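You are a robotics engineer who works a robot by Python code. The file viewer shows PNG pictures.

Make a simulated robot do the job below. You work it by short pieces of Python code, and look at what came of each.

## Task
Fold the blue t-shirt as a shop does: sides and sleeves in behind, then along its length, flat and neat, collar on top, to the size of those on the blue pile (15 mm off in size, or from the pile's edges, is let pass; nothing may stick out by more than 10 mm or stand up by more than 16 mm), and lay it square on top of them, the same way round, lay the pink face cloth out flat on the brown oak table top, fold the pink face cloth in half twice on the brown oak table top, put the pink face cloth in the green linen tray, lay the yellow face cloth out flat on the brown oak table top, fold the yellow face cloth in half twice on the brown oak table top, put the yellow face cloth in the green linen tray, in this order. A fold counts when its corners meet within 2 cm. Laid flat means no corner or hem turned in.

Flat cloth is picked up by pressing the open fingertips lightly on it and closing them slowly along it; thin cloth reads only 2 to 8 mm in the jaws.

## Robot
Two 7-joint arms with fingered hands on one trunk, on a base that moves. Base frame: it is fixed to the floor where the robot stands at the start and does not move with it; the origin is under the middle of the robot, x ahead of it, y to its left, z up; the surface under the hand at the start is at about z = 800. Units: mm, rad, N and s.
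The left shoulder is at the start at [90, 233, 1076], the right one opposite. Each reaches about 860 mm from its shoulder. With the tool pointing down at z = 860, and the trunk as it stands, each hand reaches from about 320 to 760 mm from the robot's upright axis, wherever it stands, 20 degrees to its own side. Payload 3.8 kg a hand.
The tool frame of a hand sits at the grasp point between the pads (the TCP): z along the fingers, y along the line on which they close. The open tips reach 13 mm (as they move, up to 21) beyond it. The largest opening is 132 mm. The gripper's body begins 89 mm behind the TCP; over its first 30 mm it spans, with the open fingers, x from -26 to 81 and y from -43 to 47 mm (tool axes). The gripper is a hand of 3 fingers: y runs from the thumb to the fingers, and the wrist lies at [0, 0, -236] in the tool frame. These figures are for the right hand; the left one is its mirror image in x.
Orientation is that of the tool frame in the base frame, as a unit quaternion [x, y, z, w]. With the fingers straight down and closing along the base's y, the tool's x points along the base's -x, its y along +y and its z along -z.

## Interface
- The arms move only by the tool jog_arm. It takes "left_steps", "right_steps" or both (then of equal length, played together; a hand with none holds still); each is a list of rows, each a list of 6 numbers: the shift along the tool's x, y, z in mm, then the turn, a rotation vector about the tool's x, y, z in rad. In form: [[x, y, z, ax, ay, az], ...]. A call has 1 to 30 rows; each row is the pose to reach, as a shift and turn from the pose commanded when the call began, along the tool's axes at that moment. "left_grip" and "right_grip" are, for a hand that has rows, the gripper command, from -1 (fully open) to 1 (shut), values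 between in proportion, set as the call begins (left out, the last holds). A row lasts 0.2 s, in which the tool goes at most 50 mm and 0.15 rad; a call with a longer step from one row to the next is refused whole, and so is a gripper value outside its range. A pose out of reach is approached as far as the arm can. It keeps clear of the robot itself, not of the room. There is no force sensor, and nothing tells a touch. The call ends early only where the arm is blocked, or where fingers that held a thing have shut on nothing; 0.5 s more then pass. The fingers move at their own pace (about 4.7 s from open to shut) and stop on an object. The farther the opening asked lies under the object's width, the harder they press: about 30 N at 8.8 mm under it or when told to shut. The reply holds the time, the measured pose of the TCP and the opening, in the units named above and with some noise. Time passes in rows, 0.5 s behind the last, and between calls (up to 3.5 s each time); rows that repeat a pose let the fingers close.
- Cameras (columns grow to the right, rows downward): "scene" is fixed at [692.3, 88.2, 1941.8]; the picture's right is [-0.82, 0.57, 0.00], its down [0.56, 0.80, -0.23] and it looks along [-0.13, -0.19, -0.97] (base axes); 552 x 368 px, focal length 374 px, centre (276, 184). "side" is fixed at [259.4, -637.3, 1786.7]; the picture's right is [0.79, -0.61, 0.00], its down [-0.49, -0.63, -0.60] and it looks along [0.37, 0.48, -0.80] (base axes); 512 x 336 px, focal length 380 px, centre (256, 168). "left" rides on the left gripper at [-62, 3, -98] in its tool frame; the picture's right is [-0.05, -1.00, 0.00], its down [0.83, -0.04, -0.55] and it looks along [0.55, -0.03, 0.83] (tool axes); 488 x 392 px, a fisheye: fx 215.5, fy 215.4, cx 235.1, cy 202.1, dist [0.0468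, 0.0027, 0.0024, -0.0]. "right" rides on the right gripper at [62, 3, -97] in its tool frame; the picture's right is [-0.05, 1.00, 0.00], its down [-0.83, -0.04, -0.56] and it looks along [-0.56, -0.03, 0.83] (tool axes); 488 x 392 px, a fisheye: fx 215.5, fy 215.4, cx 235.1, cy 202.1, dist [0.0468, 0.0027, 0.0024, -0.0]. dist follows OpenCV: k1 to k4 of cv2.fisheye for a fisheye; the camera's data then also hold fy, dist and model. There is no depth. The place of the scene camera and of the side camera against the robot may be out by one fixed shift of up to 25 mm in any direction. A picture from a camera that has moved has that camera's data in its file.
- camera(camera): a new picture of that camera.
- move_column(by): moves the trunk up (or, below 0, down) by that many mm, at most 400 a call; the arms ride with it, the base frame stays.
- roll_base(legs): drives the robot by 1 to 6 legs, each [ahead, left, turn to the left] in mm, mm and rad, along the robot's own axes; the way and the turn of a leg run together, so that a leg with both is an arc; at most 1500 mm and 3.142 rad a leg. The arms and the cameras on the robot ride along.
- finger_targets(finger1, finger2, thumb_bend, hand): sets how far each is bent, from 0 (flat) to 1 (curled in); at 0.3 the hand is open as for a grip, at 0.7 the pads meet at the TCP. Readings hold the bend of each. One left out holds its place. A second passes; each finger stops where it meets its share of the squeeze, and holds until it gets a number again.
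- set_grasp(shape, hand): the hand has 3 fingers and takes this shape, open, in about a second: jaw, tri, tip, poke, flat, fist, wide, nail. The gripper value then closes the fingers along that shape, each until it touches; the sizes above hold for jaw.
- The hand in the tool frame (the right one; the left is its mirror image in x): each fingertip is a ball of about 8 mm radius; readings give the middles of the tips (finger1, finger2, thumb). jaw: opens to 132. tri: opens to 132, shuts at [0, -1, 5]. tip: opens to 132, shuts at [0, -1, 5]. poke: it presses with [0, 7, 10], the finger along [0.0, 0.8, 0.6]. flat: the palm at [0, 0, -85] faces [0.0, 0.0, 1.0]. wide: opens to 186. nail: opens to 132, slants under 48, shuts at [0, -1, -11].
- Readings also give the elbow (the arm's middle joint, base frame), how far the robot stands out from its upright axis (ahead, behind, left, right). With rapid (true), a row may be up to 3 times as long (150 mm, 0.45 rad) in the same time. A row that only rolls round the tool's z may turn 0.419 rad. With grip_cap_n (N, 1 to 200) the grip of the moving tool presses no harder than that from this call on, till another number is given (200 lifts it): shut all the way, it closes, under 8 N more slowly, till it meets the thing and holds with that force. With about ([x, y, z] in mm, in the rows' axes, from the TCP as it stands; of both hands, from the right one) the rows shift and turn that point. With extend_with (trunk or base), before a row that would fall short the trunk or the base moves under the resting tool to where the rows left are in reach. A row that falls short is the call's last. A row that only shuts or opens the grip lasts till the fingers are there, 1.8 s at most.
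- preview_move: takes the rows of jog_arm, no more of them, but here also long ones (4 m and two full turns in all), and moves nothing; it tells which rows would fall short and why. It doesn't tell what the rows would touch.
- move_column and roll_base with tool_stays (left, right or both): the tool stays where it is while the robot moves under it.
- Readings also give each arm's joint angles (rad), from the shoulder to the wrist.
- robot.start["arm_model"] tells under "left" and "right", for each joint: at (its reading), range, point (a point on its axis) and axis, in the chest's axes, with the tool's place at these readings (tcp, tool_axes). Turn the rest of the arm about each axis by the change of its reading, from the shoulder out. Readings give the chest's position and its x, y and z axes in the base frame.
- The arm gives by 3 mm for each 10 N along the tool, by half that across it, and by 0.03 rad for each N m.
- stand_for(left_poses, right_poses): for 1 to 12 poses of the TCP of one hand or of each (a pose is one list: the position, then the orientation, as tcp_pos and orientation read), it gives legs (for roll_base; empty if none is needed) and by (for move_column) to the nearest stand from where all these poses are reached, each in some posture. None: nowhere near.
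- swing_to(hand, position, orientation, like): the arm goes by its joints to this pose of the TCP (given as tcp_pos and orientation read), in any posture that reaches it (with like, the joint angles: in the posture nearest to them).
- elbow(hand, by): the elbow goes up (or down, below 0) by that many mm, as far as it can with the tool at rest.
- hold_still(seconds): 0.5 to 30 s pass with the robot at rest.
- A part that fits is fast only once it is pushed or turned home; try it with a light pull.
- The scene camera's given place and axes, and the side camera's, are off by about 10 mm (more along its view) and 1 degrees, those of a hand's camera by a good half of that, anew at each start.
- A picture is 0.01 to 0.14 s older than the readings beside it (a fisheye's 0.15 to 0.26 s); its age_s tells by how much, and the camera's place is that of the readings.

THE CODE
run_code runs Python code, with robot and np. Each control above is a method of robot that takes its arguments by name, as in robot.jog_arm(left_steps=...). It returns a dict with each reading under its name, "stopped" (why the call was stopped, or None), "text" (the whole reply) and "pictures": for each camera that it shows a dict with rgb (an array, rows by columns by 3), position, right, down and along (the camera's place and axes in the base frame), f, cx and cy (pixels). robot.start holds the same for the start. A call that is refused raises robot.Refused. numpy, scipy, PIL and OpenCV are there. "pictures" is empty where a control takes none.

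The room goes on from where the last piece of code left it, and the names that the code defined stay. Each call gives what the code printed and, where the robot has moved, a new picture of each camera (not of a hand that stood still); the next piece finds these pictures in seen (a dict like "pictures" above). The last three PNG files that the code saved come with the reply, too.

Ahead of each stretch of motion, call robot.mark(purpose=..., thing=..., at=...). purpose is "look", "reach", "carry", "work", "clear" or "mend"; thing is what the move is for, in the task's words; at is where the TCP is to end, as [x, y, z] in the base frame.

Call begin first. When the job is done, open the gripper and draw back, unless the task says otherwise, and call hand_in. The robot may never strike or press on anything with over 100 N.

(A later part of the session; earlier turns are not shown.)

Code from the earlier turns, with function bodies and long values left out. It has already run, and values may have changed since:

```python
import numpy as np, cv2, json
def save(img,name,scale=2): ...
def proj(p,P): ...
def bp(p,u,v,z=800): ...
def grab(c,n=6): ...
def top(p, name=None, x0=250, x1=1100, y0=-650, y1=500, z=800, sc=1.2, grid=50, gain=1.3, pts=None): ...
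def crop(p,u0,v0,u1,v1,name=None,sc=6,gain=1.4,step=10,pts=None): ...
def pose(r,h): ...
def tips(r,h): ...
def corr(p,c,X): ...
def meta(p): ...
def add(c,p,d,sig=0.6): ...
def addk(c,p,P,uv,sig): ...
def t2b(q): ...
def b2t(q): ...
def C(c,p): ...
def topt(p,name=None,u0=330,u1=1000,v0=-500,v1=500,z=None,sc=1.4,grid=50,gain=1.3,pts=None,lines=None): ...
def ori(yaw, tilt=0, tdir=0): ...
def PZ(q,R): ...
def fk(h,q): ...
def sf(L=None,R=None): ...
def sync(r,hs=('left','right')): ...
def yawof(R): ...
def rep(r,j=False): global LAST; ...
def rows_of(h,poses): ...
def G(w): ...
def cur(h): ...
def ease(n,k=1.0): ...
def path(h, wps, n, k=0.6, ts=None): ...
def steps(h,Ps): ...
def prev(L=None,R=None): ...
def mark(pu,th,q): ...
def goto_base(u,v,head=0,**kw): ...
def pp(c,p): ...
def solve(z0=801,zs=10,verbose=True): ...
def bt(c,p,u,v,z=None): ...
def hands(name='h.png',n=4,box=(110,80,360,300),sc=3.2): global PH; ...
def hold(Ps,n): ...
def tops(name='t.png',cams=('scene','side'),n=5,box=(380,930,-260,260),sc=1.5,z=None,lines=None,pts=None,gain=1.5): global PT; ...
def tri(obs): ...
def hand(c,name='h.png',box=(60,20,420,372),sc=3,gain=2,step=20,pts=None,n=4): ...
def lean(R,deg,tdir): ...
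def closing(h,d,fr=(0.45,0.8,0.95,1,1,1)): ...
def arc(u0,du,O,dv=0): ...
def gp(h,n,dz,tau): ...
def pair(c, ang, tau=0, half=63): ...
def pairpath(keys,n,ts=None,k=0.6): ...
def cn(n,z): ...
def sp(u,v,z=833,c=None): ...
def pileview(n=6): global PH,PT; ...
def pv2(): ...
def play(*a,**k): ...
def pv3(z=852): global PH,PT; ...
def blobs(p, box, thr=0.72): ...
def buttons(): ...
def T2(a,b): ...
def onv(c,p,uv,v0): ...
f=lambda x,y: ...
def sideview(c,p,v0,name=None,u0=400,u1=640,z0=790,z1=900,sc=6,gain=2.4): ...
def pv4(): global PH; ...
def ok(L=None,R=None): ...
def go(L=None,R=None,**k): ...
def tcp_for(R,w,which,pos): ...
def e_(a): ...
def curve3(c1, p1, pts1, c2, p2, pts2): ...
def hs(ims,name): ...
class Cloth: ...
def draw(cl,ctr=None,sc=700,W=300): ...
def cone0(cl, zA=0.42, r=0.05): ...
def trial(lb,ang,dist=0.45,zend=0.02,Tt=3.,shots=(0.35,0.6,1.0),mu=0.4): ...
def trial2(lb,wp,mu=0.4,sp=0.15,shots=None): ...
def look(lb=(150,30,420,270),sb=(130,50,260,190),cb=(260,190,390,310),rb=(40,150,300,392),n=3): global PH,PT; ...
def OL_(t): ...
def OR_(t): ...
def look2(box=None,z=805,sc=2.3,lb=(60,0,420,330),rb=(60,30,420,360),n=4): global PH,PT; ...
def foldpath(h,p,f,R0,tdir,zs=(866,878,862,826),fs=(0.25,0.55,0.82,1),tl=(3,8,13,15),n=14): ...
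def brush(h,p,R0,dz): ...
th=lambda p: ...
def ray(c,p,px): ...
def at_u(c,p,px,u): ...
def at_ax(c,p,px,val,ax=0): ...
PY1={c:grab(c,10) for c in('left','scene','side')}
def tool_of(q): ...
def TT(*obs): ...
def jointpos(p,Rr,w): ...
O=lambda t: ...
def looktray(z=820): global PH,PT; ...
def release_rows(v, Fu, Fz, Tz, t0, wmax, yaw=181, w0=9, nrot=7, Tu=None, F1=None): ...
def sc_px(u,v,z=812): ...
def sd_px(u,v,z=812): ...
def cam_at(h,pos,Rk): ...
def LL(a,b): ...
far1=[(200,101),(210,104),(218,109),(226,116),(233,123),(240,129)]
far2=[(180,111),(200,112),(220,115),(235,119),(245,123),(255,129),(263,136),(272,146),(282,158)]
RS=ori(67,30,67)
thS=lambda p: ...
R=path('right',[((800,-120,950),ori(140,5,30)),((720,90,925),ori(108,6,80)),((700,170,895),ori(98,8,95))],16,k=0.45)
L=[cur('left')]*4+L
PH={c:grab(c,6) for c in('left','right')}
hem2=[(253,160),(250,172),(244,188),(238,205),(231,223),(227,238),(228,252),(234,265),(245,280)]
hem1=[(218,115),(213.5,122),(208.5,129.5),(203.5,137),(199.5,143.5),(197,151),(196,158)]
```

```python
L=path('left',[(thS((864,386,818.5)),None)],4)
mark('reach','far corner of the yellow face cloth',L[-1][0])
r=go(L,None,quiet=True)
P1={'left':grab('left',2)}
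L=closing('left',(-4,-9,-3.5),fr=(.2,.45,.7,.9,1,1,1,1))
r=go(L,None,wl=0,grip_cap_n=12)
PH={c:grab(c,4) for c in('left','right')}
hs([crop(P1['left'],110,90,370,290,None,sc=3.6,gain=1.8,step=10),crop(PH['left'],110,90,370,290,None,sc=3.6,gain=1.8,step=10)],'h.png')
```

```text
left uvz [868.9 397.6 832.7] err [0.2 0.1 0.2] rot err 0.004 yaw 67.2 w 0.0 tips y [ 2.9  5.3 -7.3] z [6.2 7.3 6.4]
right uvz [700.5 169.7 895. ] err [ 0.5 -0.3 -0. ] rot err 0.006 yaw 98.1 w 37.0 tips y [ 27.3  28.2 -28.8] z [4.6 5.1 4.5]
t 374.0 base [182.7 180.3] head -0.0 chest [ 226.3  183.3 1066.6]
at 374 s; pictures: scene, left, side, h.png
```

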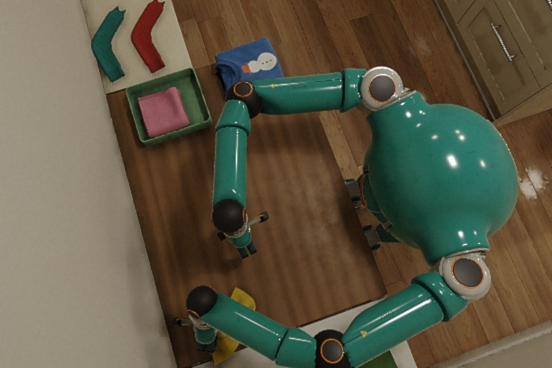

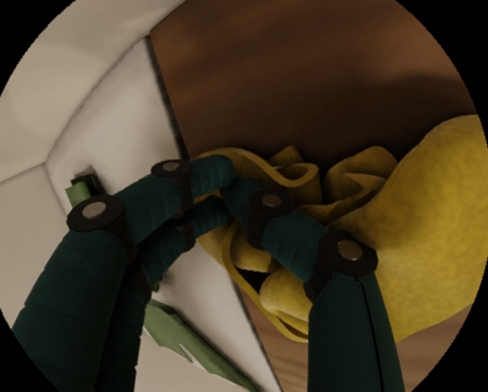

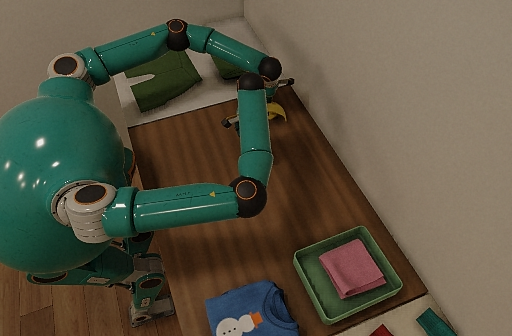

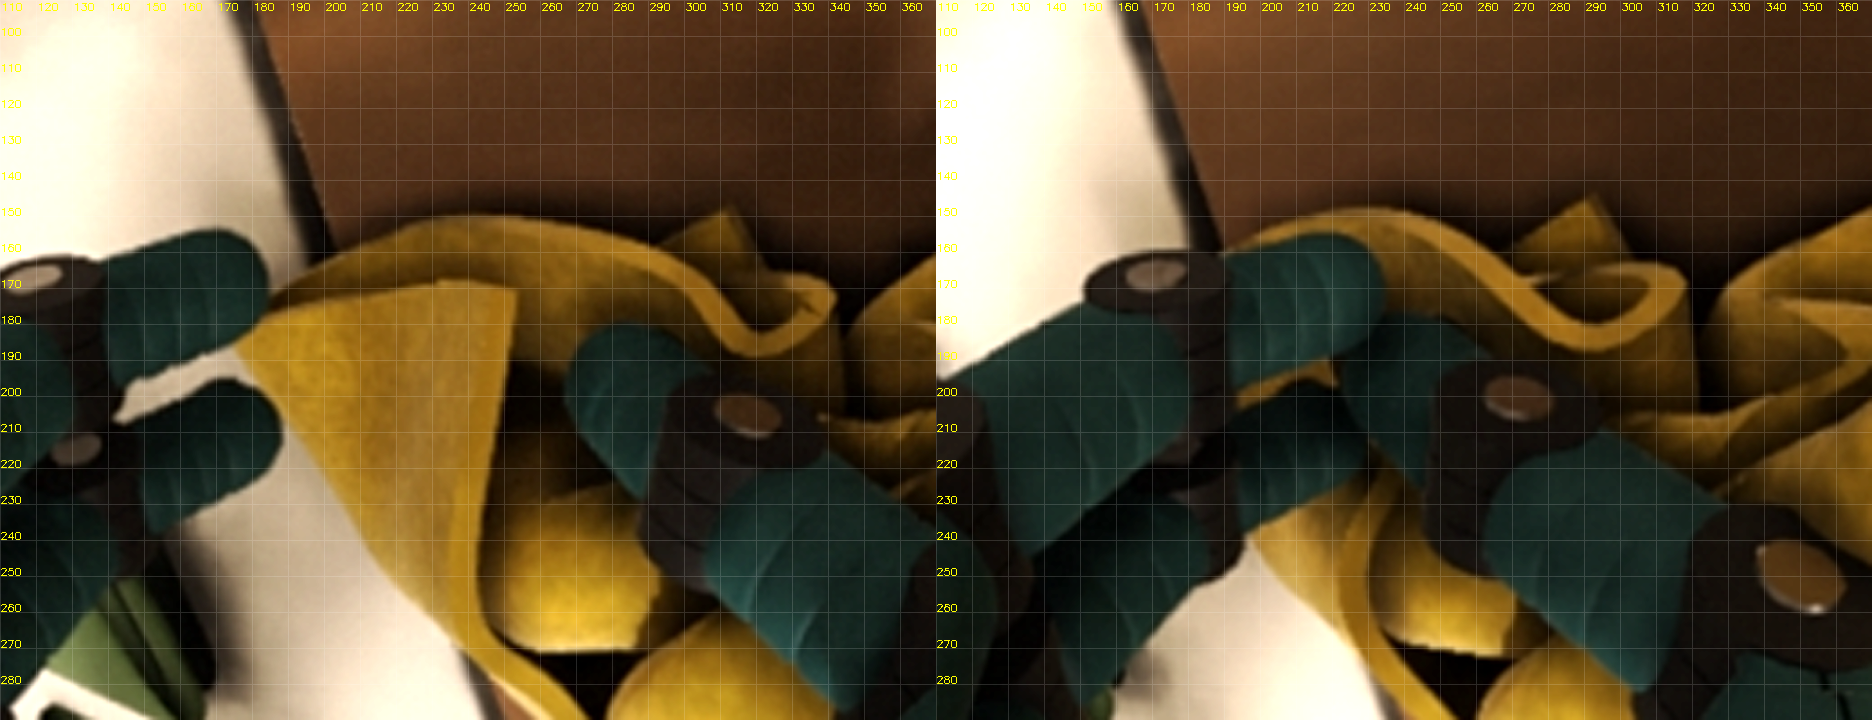

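```python
RS2=ori(72,14,72)
L=path('left',[(thS((860,366,818.5)),None),(tcp_for(RS2,38,'thumb',(860,364,832)),RS2)],11,ts=(0,6,11),k=0.4)
mark('mend','far corner of the yellow face cloth',L[-1][0])
r=go(L,None,wl=38)
PH={c:grab(c,5) for c in('left','right')}; PT={c:grab(c,8) for c in('scene','side')}
hs([crop(PH['left'],110,90,370,330,None,sc=3.8,gain=1.8,step=10),topt(C('scene',PT['scene']),None,700,940,220,470,z=812,sc=3.7,grid=20,gain=1.35)],'h.png')
```

```text
left uvz [868.6 389.6 842.8] err [0.5 0.6 0.1] rot err 0.006 yaw 71.8 w 38.0 tips y [ 27.1  26.4 -27.4] z [5.5 4.6 3.7]
right uvz [700.6 169.7 894.9] err [ 0.6 -0.3 -0.1] rot err 0.006 yaw 98.1 w 37.0 tips y [ 27.3  28.2 -28.8] z [4.6 5.1 4.5]
t 376.6 base [182.7 180.3] head -0.0 chest [ 226.4  183.4 1066.6]
at 377 s; pictures: scene, left, side, h.png
```

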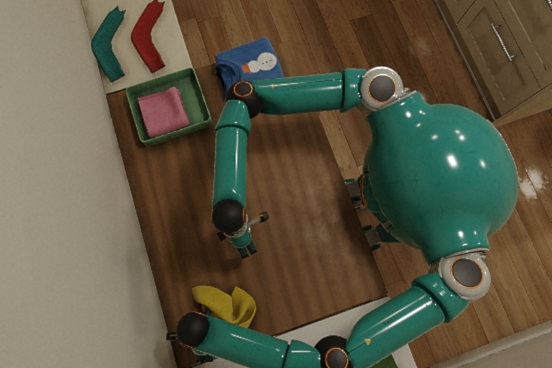

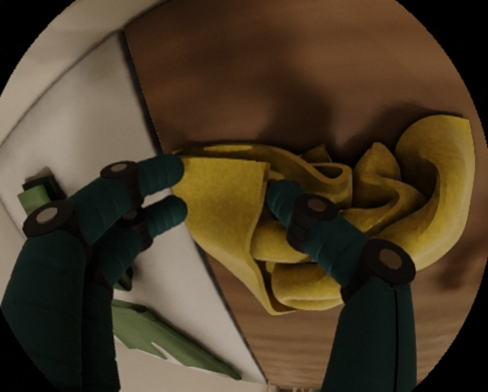

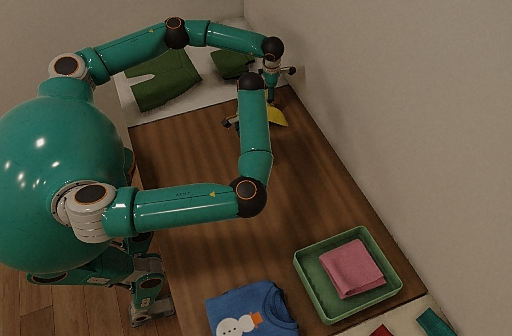

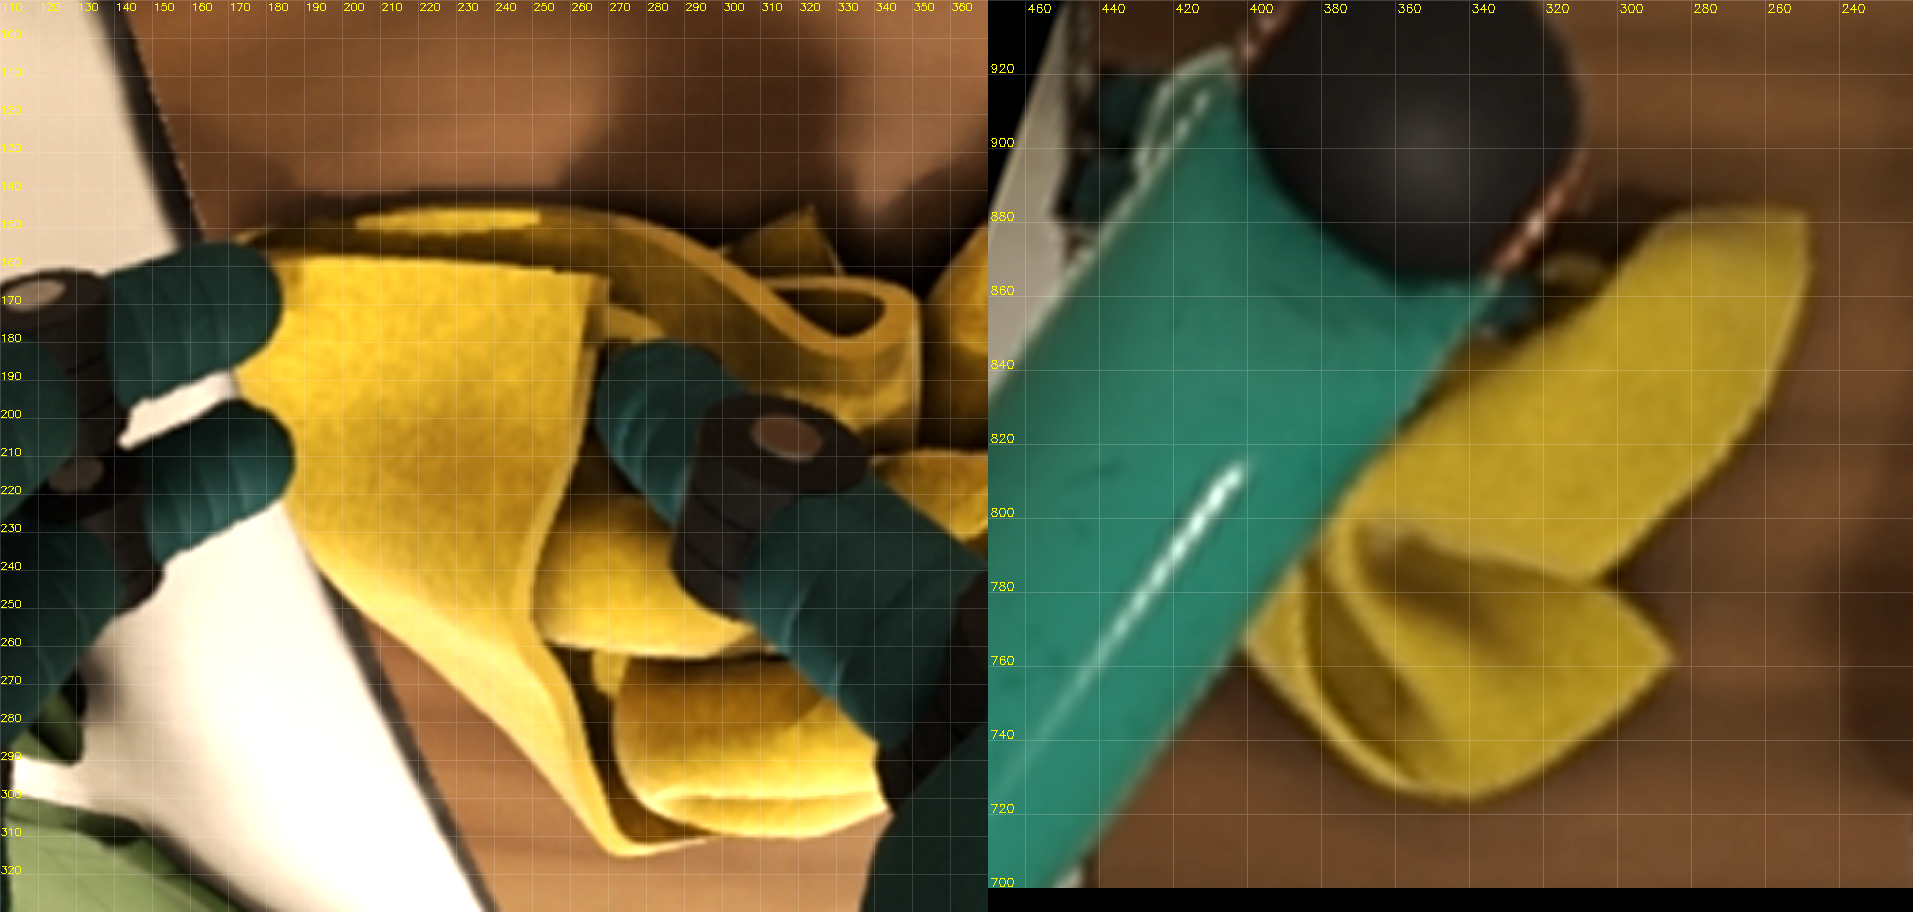

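```python
PH={c:grab(c,8) for c in('left','right')}; PT={c:grab(c,16) for c in('scene','side')}
hs([crop(PH['left'],350,95,488,300,None,sc=4.6,gain=1.8,step=10),crop(PH['right'],255,225,345,300,None,sc=12,gain=2.0,step=5)],'h.png')
hs([crop(PT['side'],255,95,300,140,None,sc=19,gain=1.5,step=5),crop(PT['scene'],185,275,245,325,None,sc=17,gain=1.4,step=5)],'t.png')
```

```text
at 377 s; pictures: h.png, t.png
```

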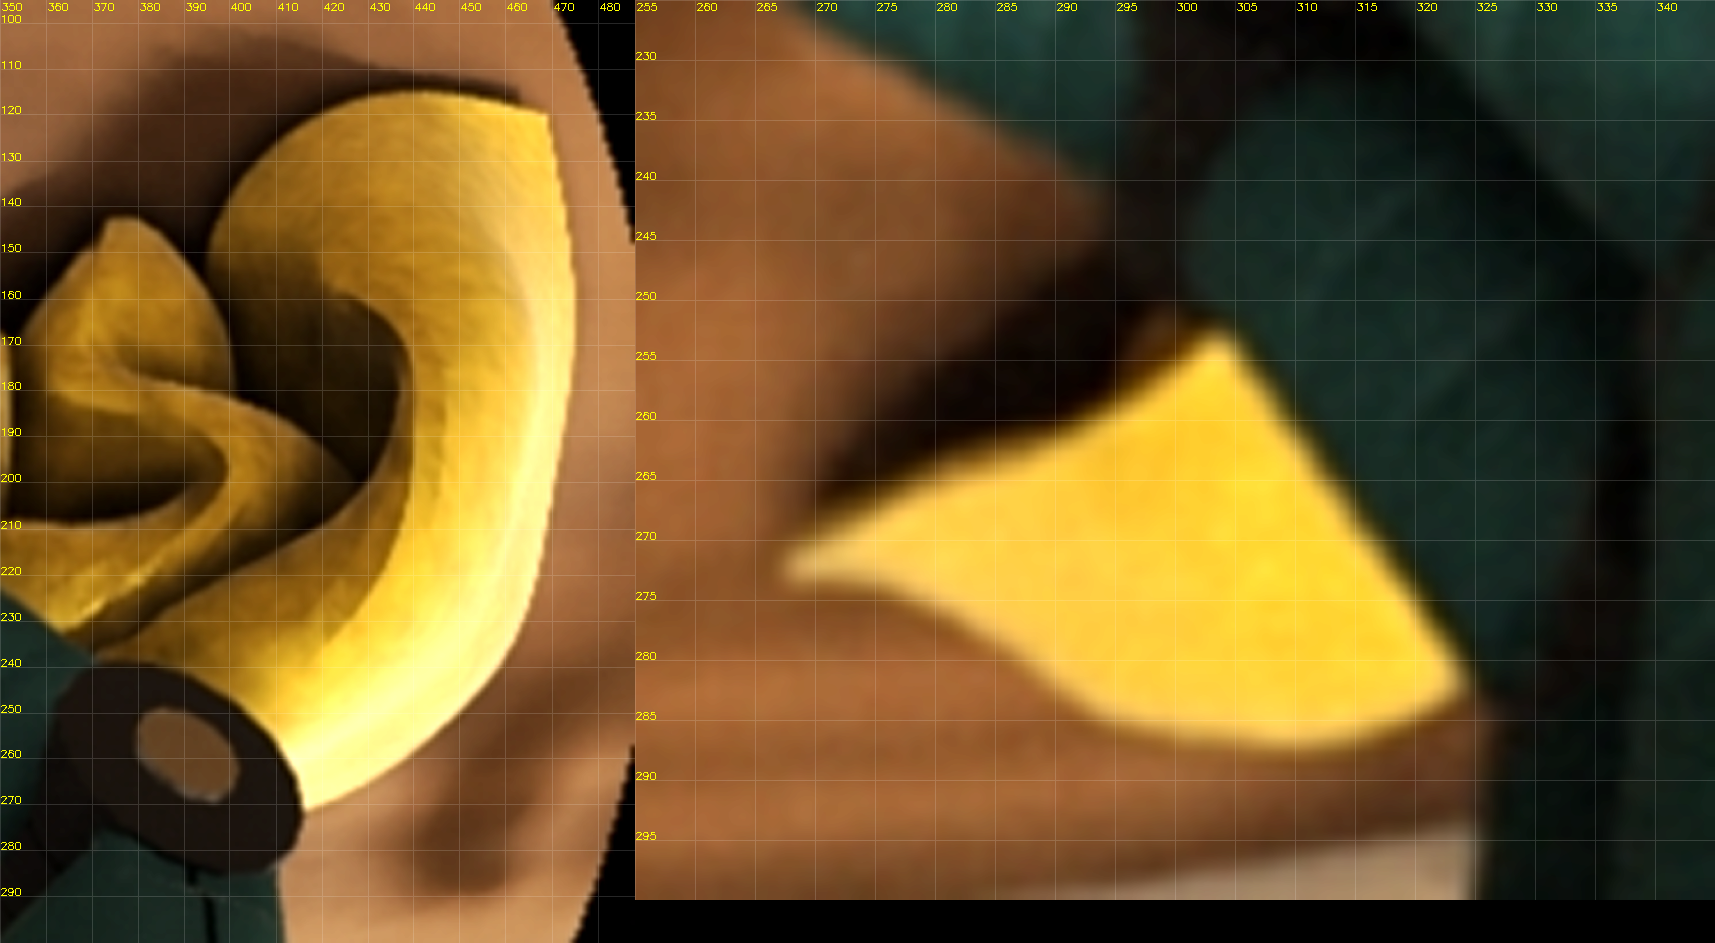

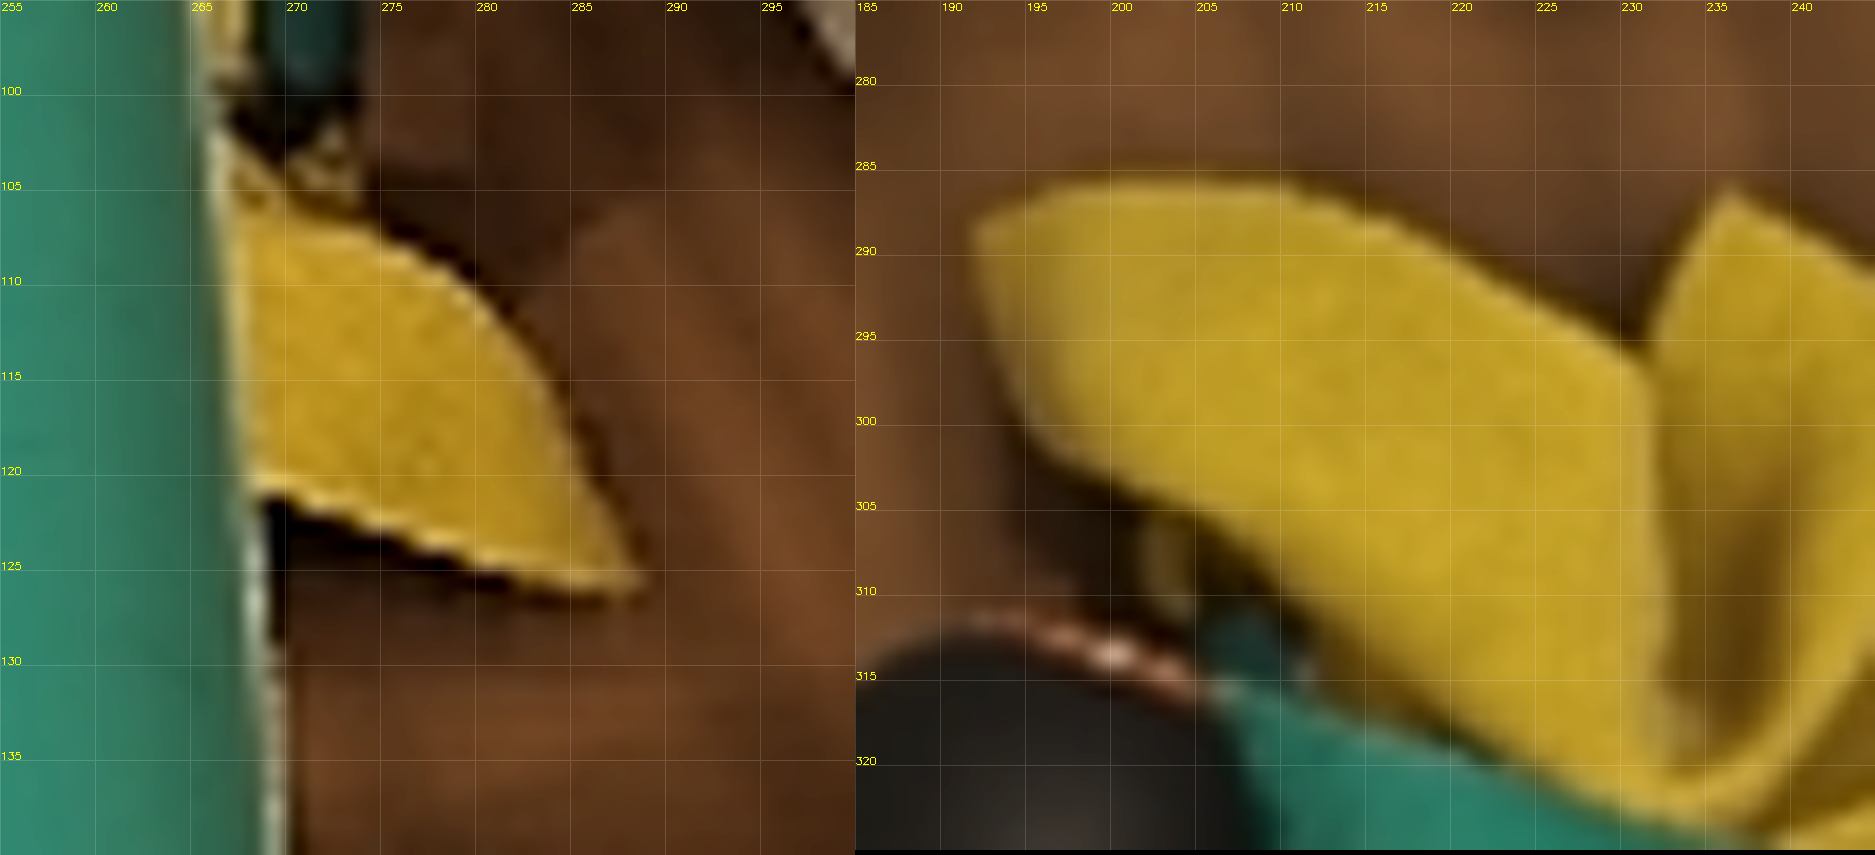

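```python
for px,z in (((265,163),819),((263,178),826),((260,195),831),((255,215),837),((249,235),840),((246,250),841),((230,159),810),((200,158),811),((178,158),812),((172,192),815),((190,237),818),((290,215),828),((270,215),828),((333,182),835)):
    print(px,bt('left',PH['left'],*px,z).round(0))
RS3=ori(79,-6,79)
F=np.array([867.5,419,815.0]); p3=tcp_for(RS3,38,'fingers',F); print(p3, 'thumb',p3+b2t(RS3.apply([0,-27.5,3.7])))
L=path('left',[(p3+[0,-1,11],RS3),(p3,None)],8,ts=(0,5,8))
for p_,R_ in L: print((p_+b2t(R_.apply([0,-27.5,3.7]))).round(0),(p_+b2t(R_.apply([0,27,5]))).round(0))
print(ok(L,None))
```

```text
(265, 163) [873. 371. 819.]
(263, 178) [868. 372. 826.]
(260, 195) [861. 375. 831.]
(255, 215) [853. 378. 837.]
(249, 235) [843. 383. 840.]
(246, 250) [833. 387. 841.]
(230, 159) [876. 393. 810.]
(200, 158) [880. 411. 811.]
(178, 158) [883. 426. 812.]
(172, 192) [862. 438. 815.]
(190, 237) [825. 438. 818.]
(290, 215) [845. 361. 828.]
(270, 215) [846. 372. 828.]
(333, 182) [866. 339. 835.]
[862.5 393.2 822.8] thumb [857.2 365.9 822. ]
[859. 364. 833.] [875. 415. 843.]
[859. 364. 833.] [874. 416. 841.]
[857. 364. 834.] [871. 417. 836.]
[857. 365. 833.] [869. 418. 830.]
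[857. 365. 832.] [868. 418. 825.]
[857. 366. 827.] [868. 419. 820.]
[857. 366. 824.] [868. 419. 817.]
[857. 366. 822.] [868. 419. 815.]
True
at 377 s; pictures: scene, side
```

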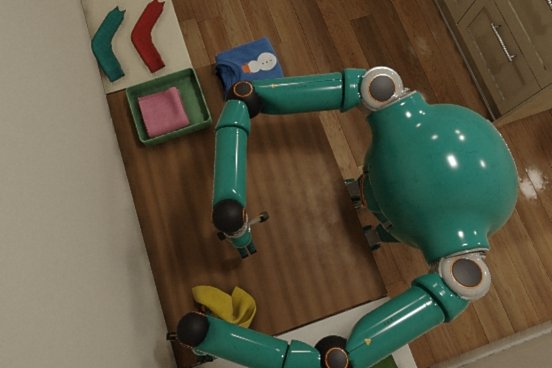

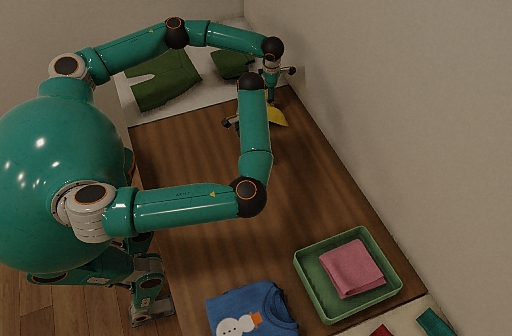

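```python
RS3=ori(83,-6.5,83)
F=np.array([863.5,416.5,815.0]); p3=tcp_for(RS3,38,'fingers',F); print(p3, 'thumb',p3+b2t(RS3.apply([0,-27.5,3.7])))
L=hold(path('left',[(p3+[0,-1,11],RS3),(p3,None)],8,ts=(0,5,8)),1)
mark('mend','far corner of the yellow face cloth',L[-1][0])
r=go(L,None)
PH={c:grab(c,4) for c in('left',)}
crop(PH['left'],110,90,400,330,'h.png',sc=4.5,gain=1.8,step=10);
```

```text
[860.3 390.4 823. ] thumb [856.9 362.9 822.5]
left uvz [860.6 389.8 823.7] err [ 0.3 -0.6  0.7] rot err 0.004 yaw 82.8 w 38.2 tips y [ 27.1  26.4 -27.4] z [5.5 4.6 3.7]
right uvz [700.5 169.7 895. ] err [ 0.5 -0.3 -0. ] rot err 0.006 yaw 98.1 w 37.0 tips y [ 27.3  28.2 -28.8] z [4.6 5.1 4.5]
t 378.5 base [182.7 180.3] head -0.0 chest [ 226.2  183.3 1066.6]
at 378 s; pictures: scene, left, side, h.png
```

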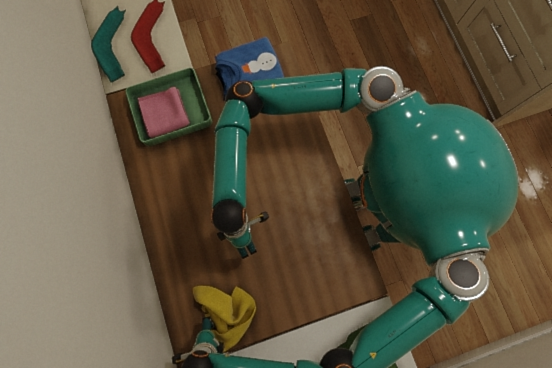

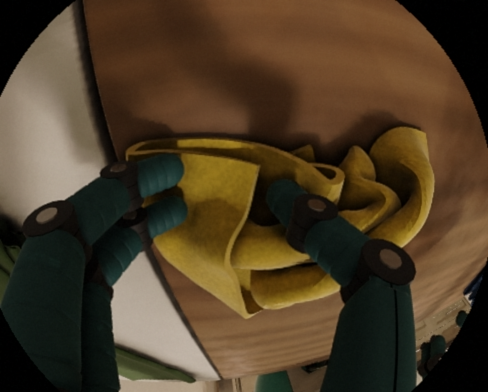

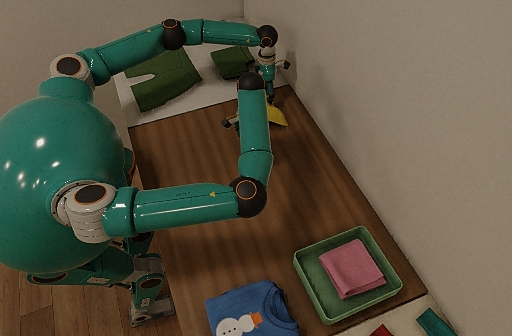

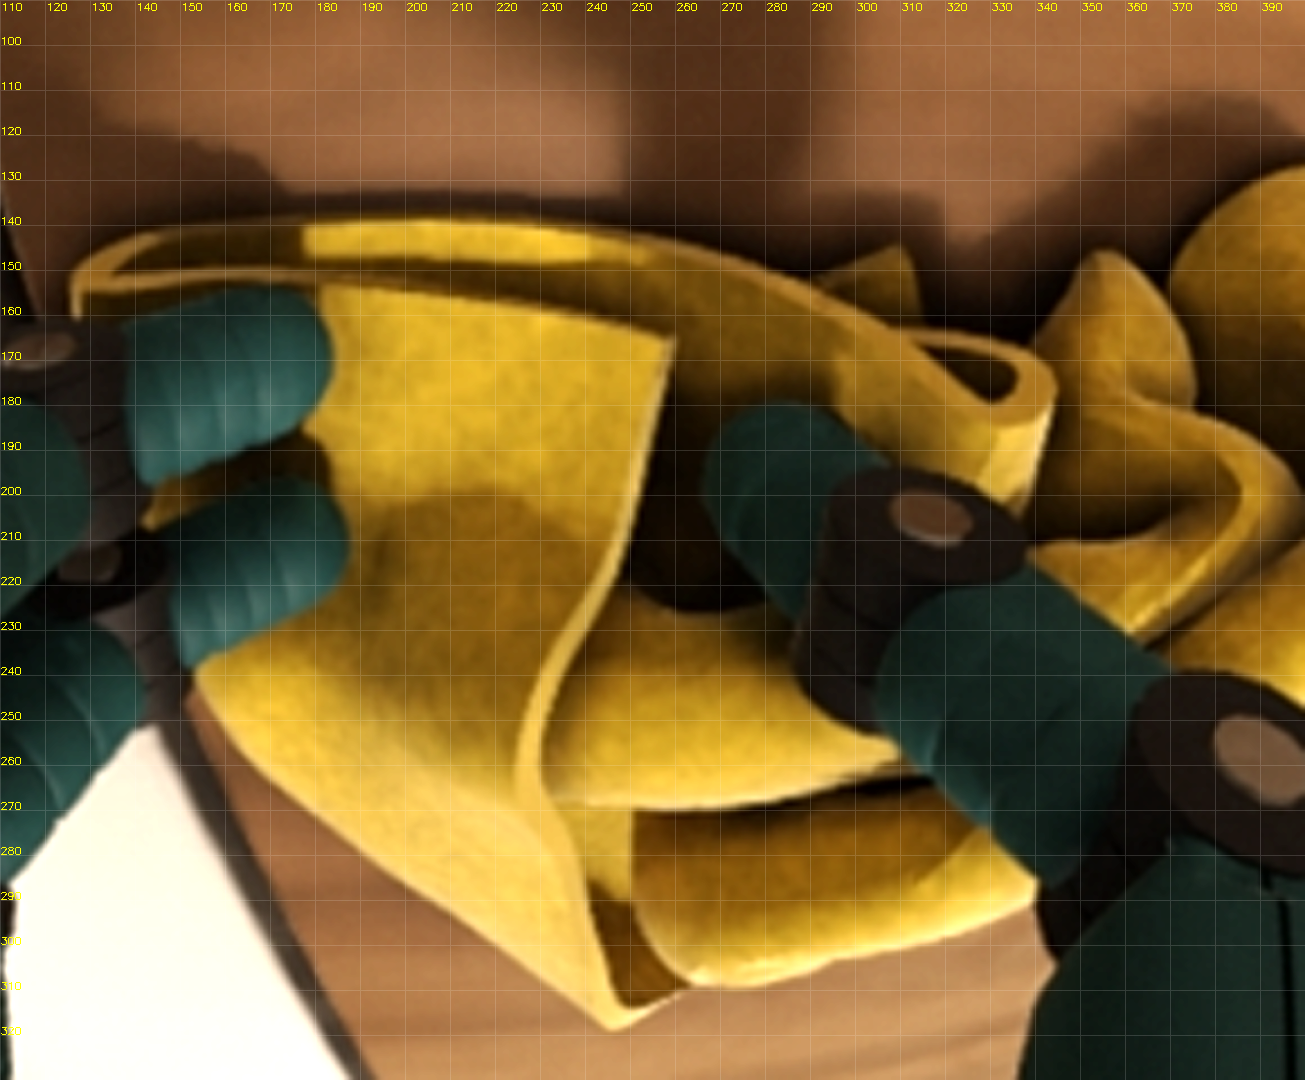

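```python
print(b2t(PH['left']['position']))
for px in ((259,165),(254,190),(248,213),(238,228),(228,250),(220,157),(185,152)):
    print(px,[bt('left',PH['left'],*px,z).round(0)[:2] for z in (808,814,820,826,832)])
PT={c:grab(c,16) for c in('scene','side')}
hs([crop(PT['scene'],190,305,235,360,None,sc=15,gain=1.5,step=5),crop(PT['side'],255,80,295,115,None,sc=22,gain=1.5,step=5)],'t.png')
```

```text
[923.5 395.3 920.4]
(259, 165) [array([868., 369.]), array([870., 370.]), array([873., 372.]), array([876., 373.]), array([879., 374.])]
(254, 190) [array([853., 372.]), array([856., 373.]), array([860., 374.]), array([864., 375.]), array([868., 376.])]
(248, 213) [array([837., 376.]), array([842., 377.]), array([846., 378.]), array([851., 379.]), array([856., 379.])]
(238, 228) [array([826., 383.]), array([832., 383.]), array([837., 384.]), array([842., 384.]), array([848., 384.])]
(228, 250) [array([808., 391.]), array([814., 391.]), array([820., 391.]), array([827., 391.]), array([833., 391.])]
(220, 157) [array([874., 389.]), array([877., 389.]), array([879., 389.]), array([882., 389.]), array([884., 389.])]
(185, 152) [array([879., 406.]), array([882., 405.]), array([884., 404.]), array([886., 403.]), array([888., 402.])]
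at 378 s; pictures: t.png
```

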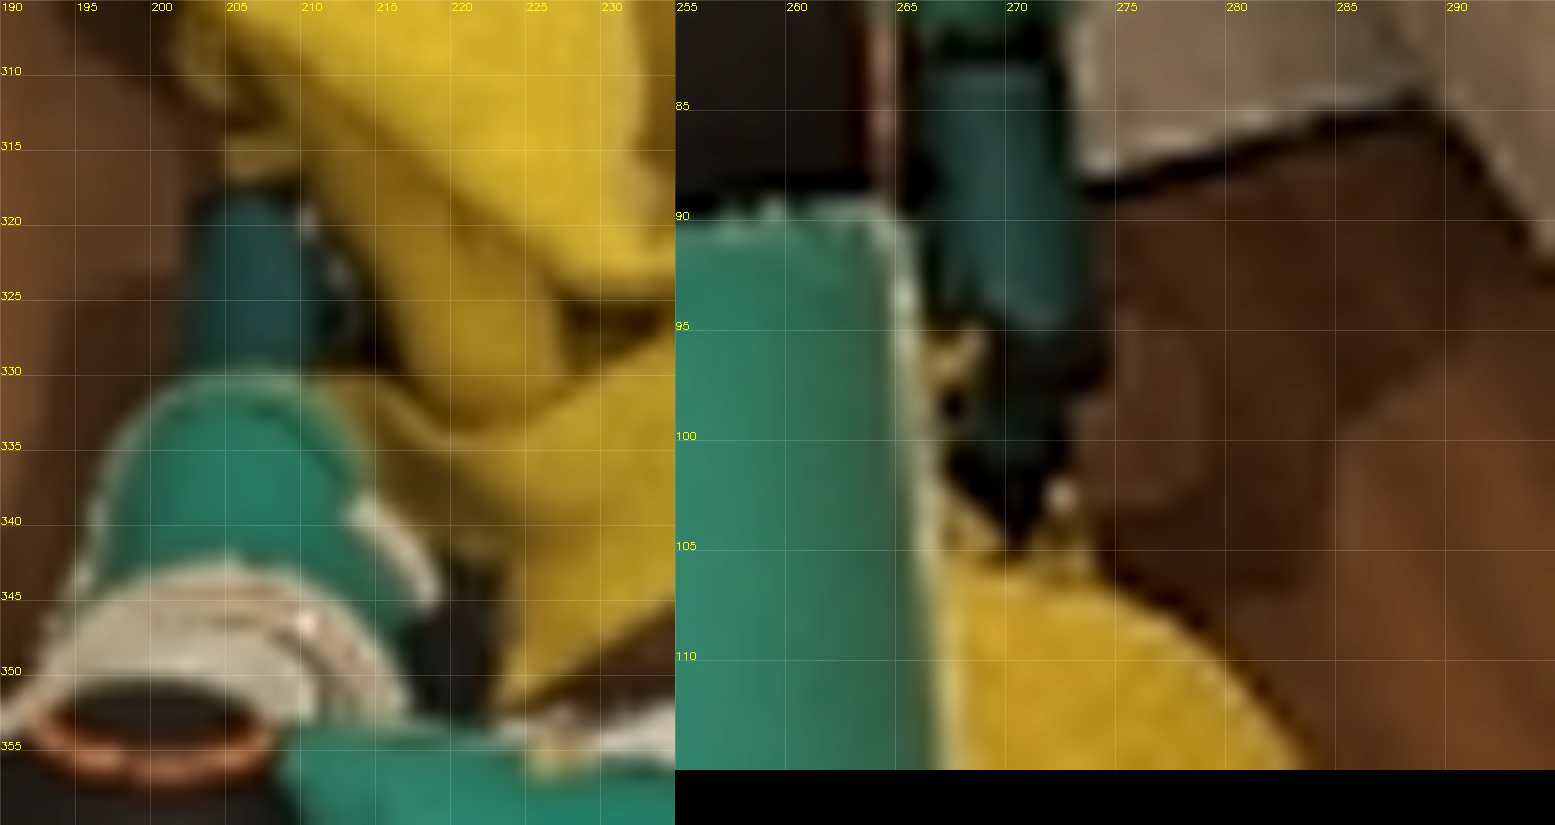

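```python
print(curve3('left',PH['left'],[(251,202),(248,213),(243,221),(238,228),(230,243),(227,256)],'scene',PT['scene'],[(208,329.5),(212,330),(215,331),(218,333.7),(221,334.8),(225,334),(230,331)]))
print([bt('scene',PT['scene'],*px,830).round(0) for px in[(212,330),(215,331),(218,333.7),(221,334.8),(225,334)]])
```

```text
[[854.8 376.3 822.2   0. ]
 [850.9 378.5 825.8   0. ]
 [848.4 381.5 828.2   0. ]
 [846.2 384.3 830.5   0.1]
 [840.5 389.1 834.2   0. ]
 [836.4 391.3 838.8   0. ]]
[array([857., 373., 830.]), array([850., 378., 830.]), array([845., 387., 830.]), array([838., 392., 830.]), array([827., 394., 830.])]
at 378 s; pictures: none, as the robot has not moved
```

```python
RS4=ori(83,-2.0,83); p4=tcp_for(RS4,38,'fingers',F)
mark('mend','far corner of the yellow face cloth',p4)
r=go(path('left',[(p4,RS4)],2),None,quiet=True)
L=closing('left',17.5*e_(83)+[0,0,0.3],fr=(.25,.5,.72,.9,1,1,1,1))
r=go(L,None,wl=0,grip_cap_n=13)
PH={c:grab(c,4) for c in('left',)}
crop(PH['left'],110,90,400,330,'h.png',sc=4.5,gain=2.0,step=10);
```

```text
left uvz [862.4 407.3 821.5] err [ 0.1 -0.   0.3] rot err 0.008 yaw 82.8 w 0.0 tips y [  8.9   6.5 -10.4] z [5.8 7.1 5.9]
right uvz [700.4 169.8 895. ] err [ 0.4 -0.2 -0. ] rot err 0.006 yaw 98.1 w 37.0 tips y [ 27.3  28.2 -28.8] z [4.6 5.1 4.5]
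t 381.9 base [182.7 180.3] head -0.0 chest [ 226.2  183.4 1066.6]
at 382 s; pictures: scene, left, side, h.png
```

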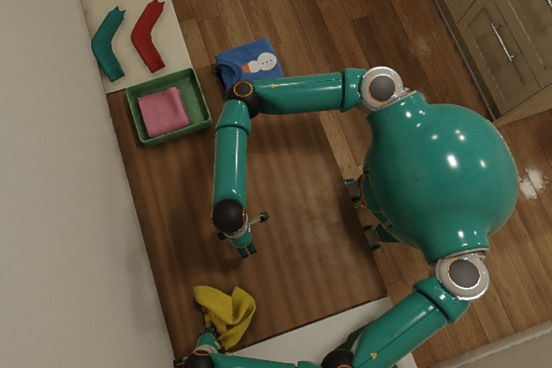

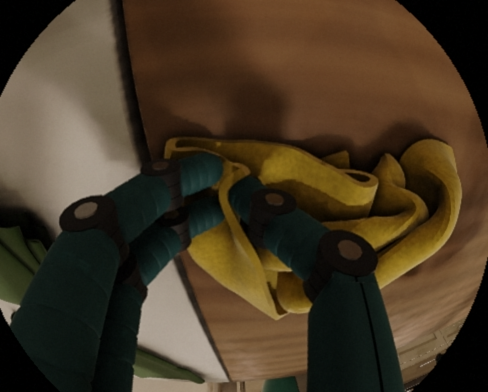

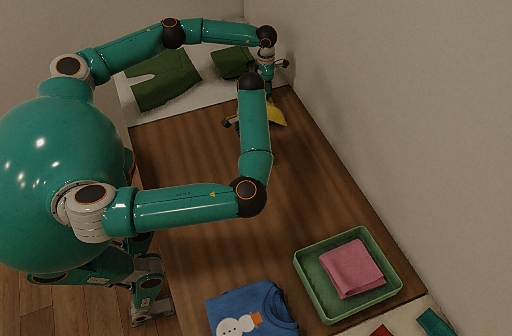

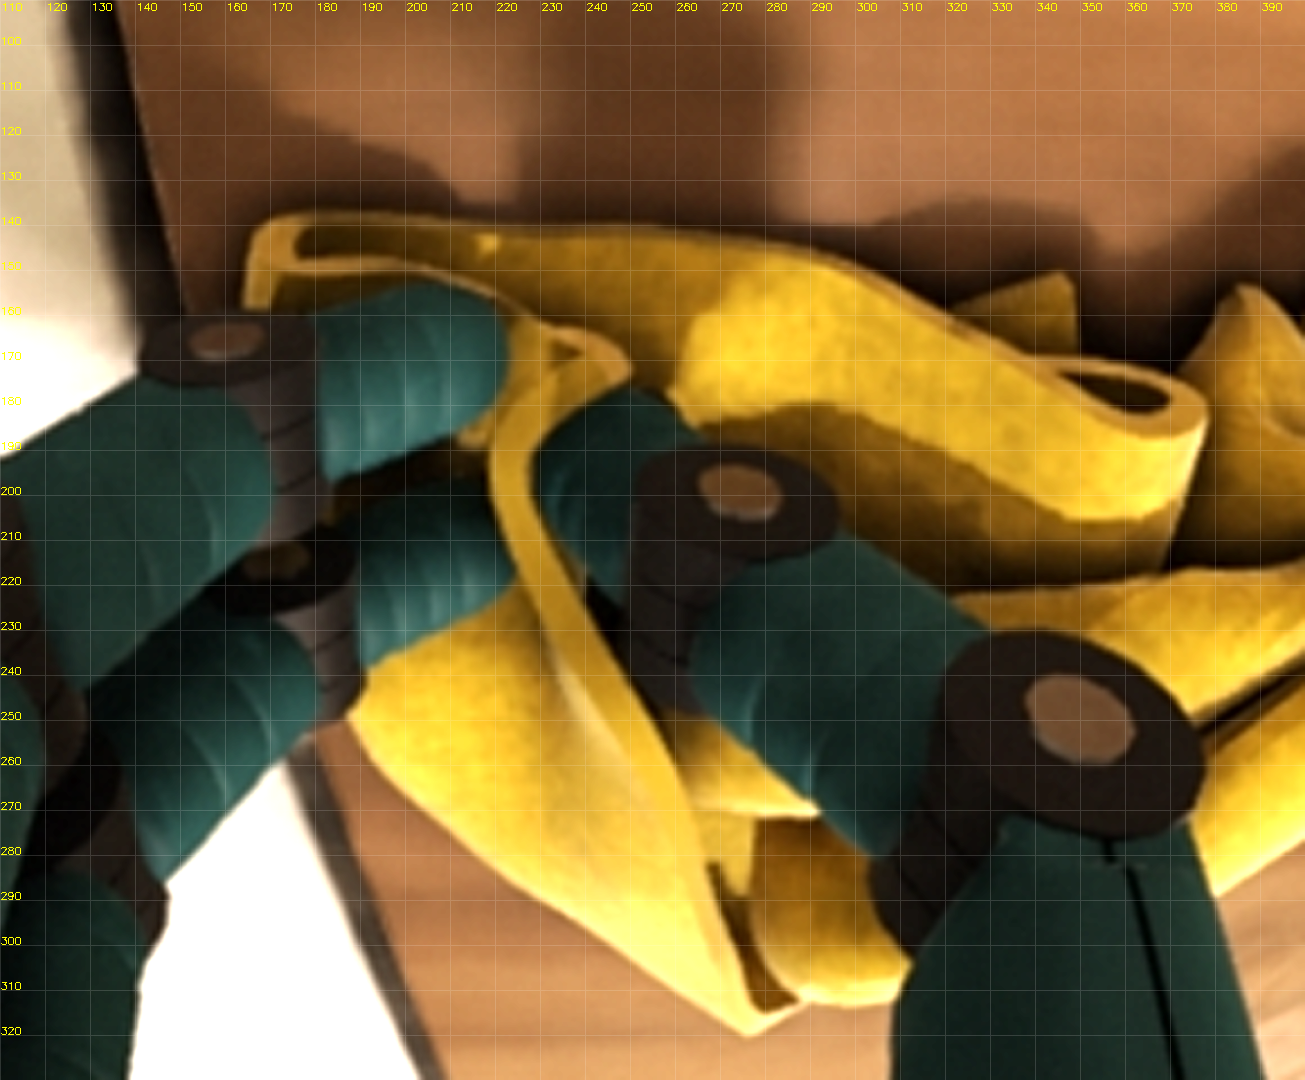

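```python
pl,Rl=cur('left')
L=hold(path('left',[(pl+[-3,0,30],ori(90,-3,90))],6),4)
RP=ori(96,8,96)
R=path('right',[((745,270,885),RP),((760,312,858),None)],10)
print(ok(L,R))
mark('reach','near corner of the yellow face cloth',(760,318,815))
r=go(L,R)
PH={c:grab(c,5) for c in('left','right')}; PT={c:grab(c,10) for c in('scene','side')}
hs([crop(PH['left'],110,90,400,330,None,sc=3.3,gain=1.8,step=10),crop(PH['right'],150,110,380,310,None,sc=4,gain=2.0,step=10)],'h.png')
```

```text
True
left uvz [859.3 407.6 851.1] err [-0.1  0.3 -0.1] rot err 0.007 yaw 89.7 w 0.0 tips y [ 7.6  6.4 -8.1] z [6.  6.5 4.4]
right uvz [760.  311.4 858.5] err [-0.  -0.6  0.5] rot err 0.004 yaw 96.1 w 37.0 tips y [ 27.3  28.2 -28.8] z [4.6 5.1 4.5]
t 384.4 base [182.7 180.3] head -0.0 chest [ 226.3  183.4 1066.6]
at 384 s; pictures: scene, right, left, side, h.png
```

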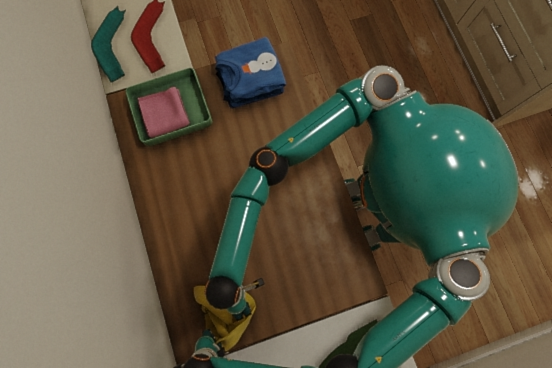

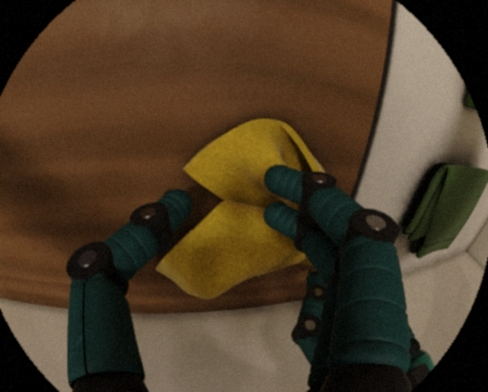

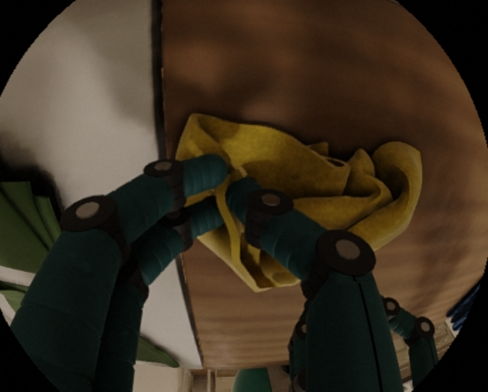

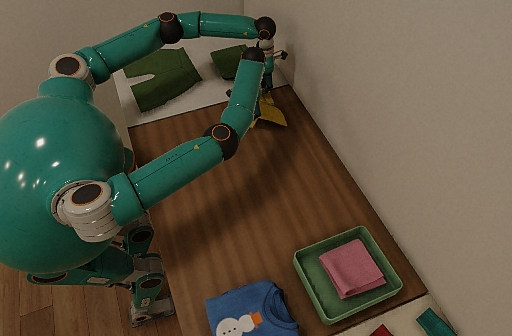

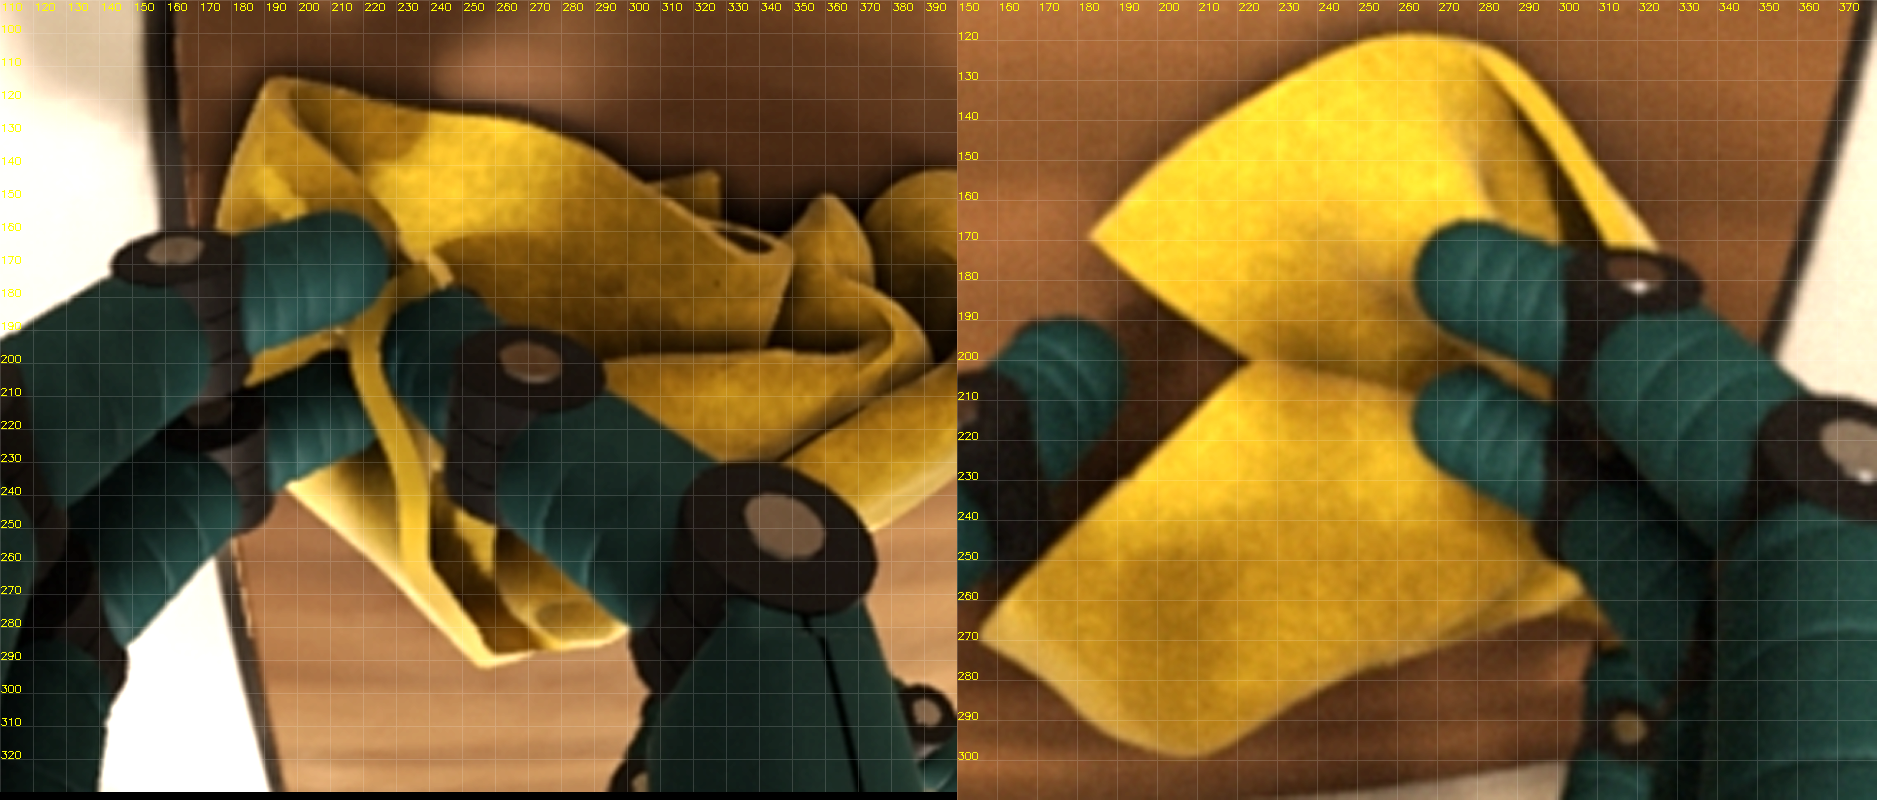

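```python
print(b2t(PH['right']['position']))
for px in ((183,169),(200,150),(230,130),(255,119),(280,121),(200,186),(222,201),(275,150),(255,190)):
    print(px,[bt('right',PH['right'],*px,z).round(0)[:2] for z in (805,812,820)])
hs([topt(C('right',PH['right']),None,700,820,260,400,z=806,sc=6,grid=10,gain=2.0),topt(C('scene',PT['scene']),None,700,820,260,400,z=806,sc=6,grid=10,gain=1.5)],'t.png')
```

```text
[698.5 294.4 955. ]
(183, 169) [array([762., 284.]), array([759., 284.]), array([755., 285.])]
(200, 150) [array([748., 296.]), array([745., 296.]), array([743., 297.])]
(230, 130) [array([733., 317.]), array([732., 316.]), array([730., 315.])]
(255, 119) [array([725., 334.]), array([724., 332.]), array([722., 330.])]
(280, 121) [array([725., 353.]), array([724., 350.]), array([723., 347.])]
(200, 186) [array([777., 296.]), array([773., 296.]), array([769., 296.])]
(222, 201) [array([791., 313.]), array([787., 312.]), array([782., 311.])]
(275, 150) [array([748., 352.]), array([745., 349.]), array([742., 346.])]
(255, 190) [array([782., 339.]), array([778., 337.]), array([773., 335.])]
at 384 s; pictures: t.png
```

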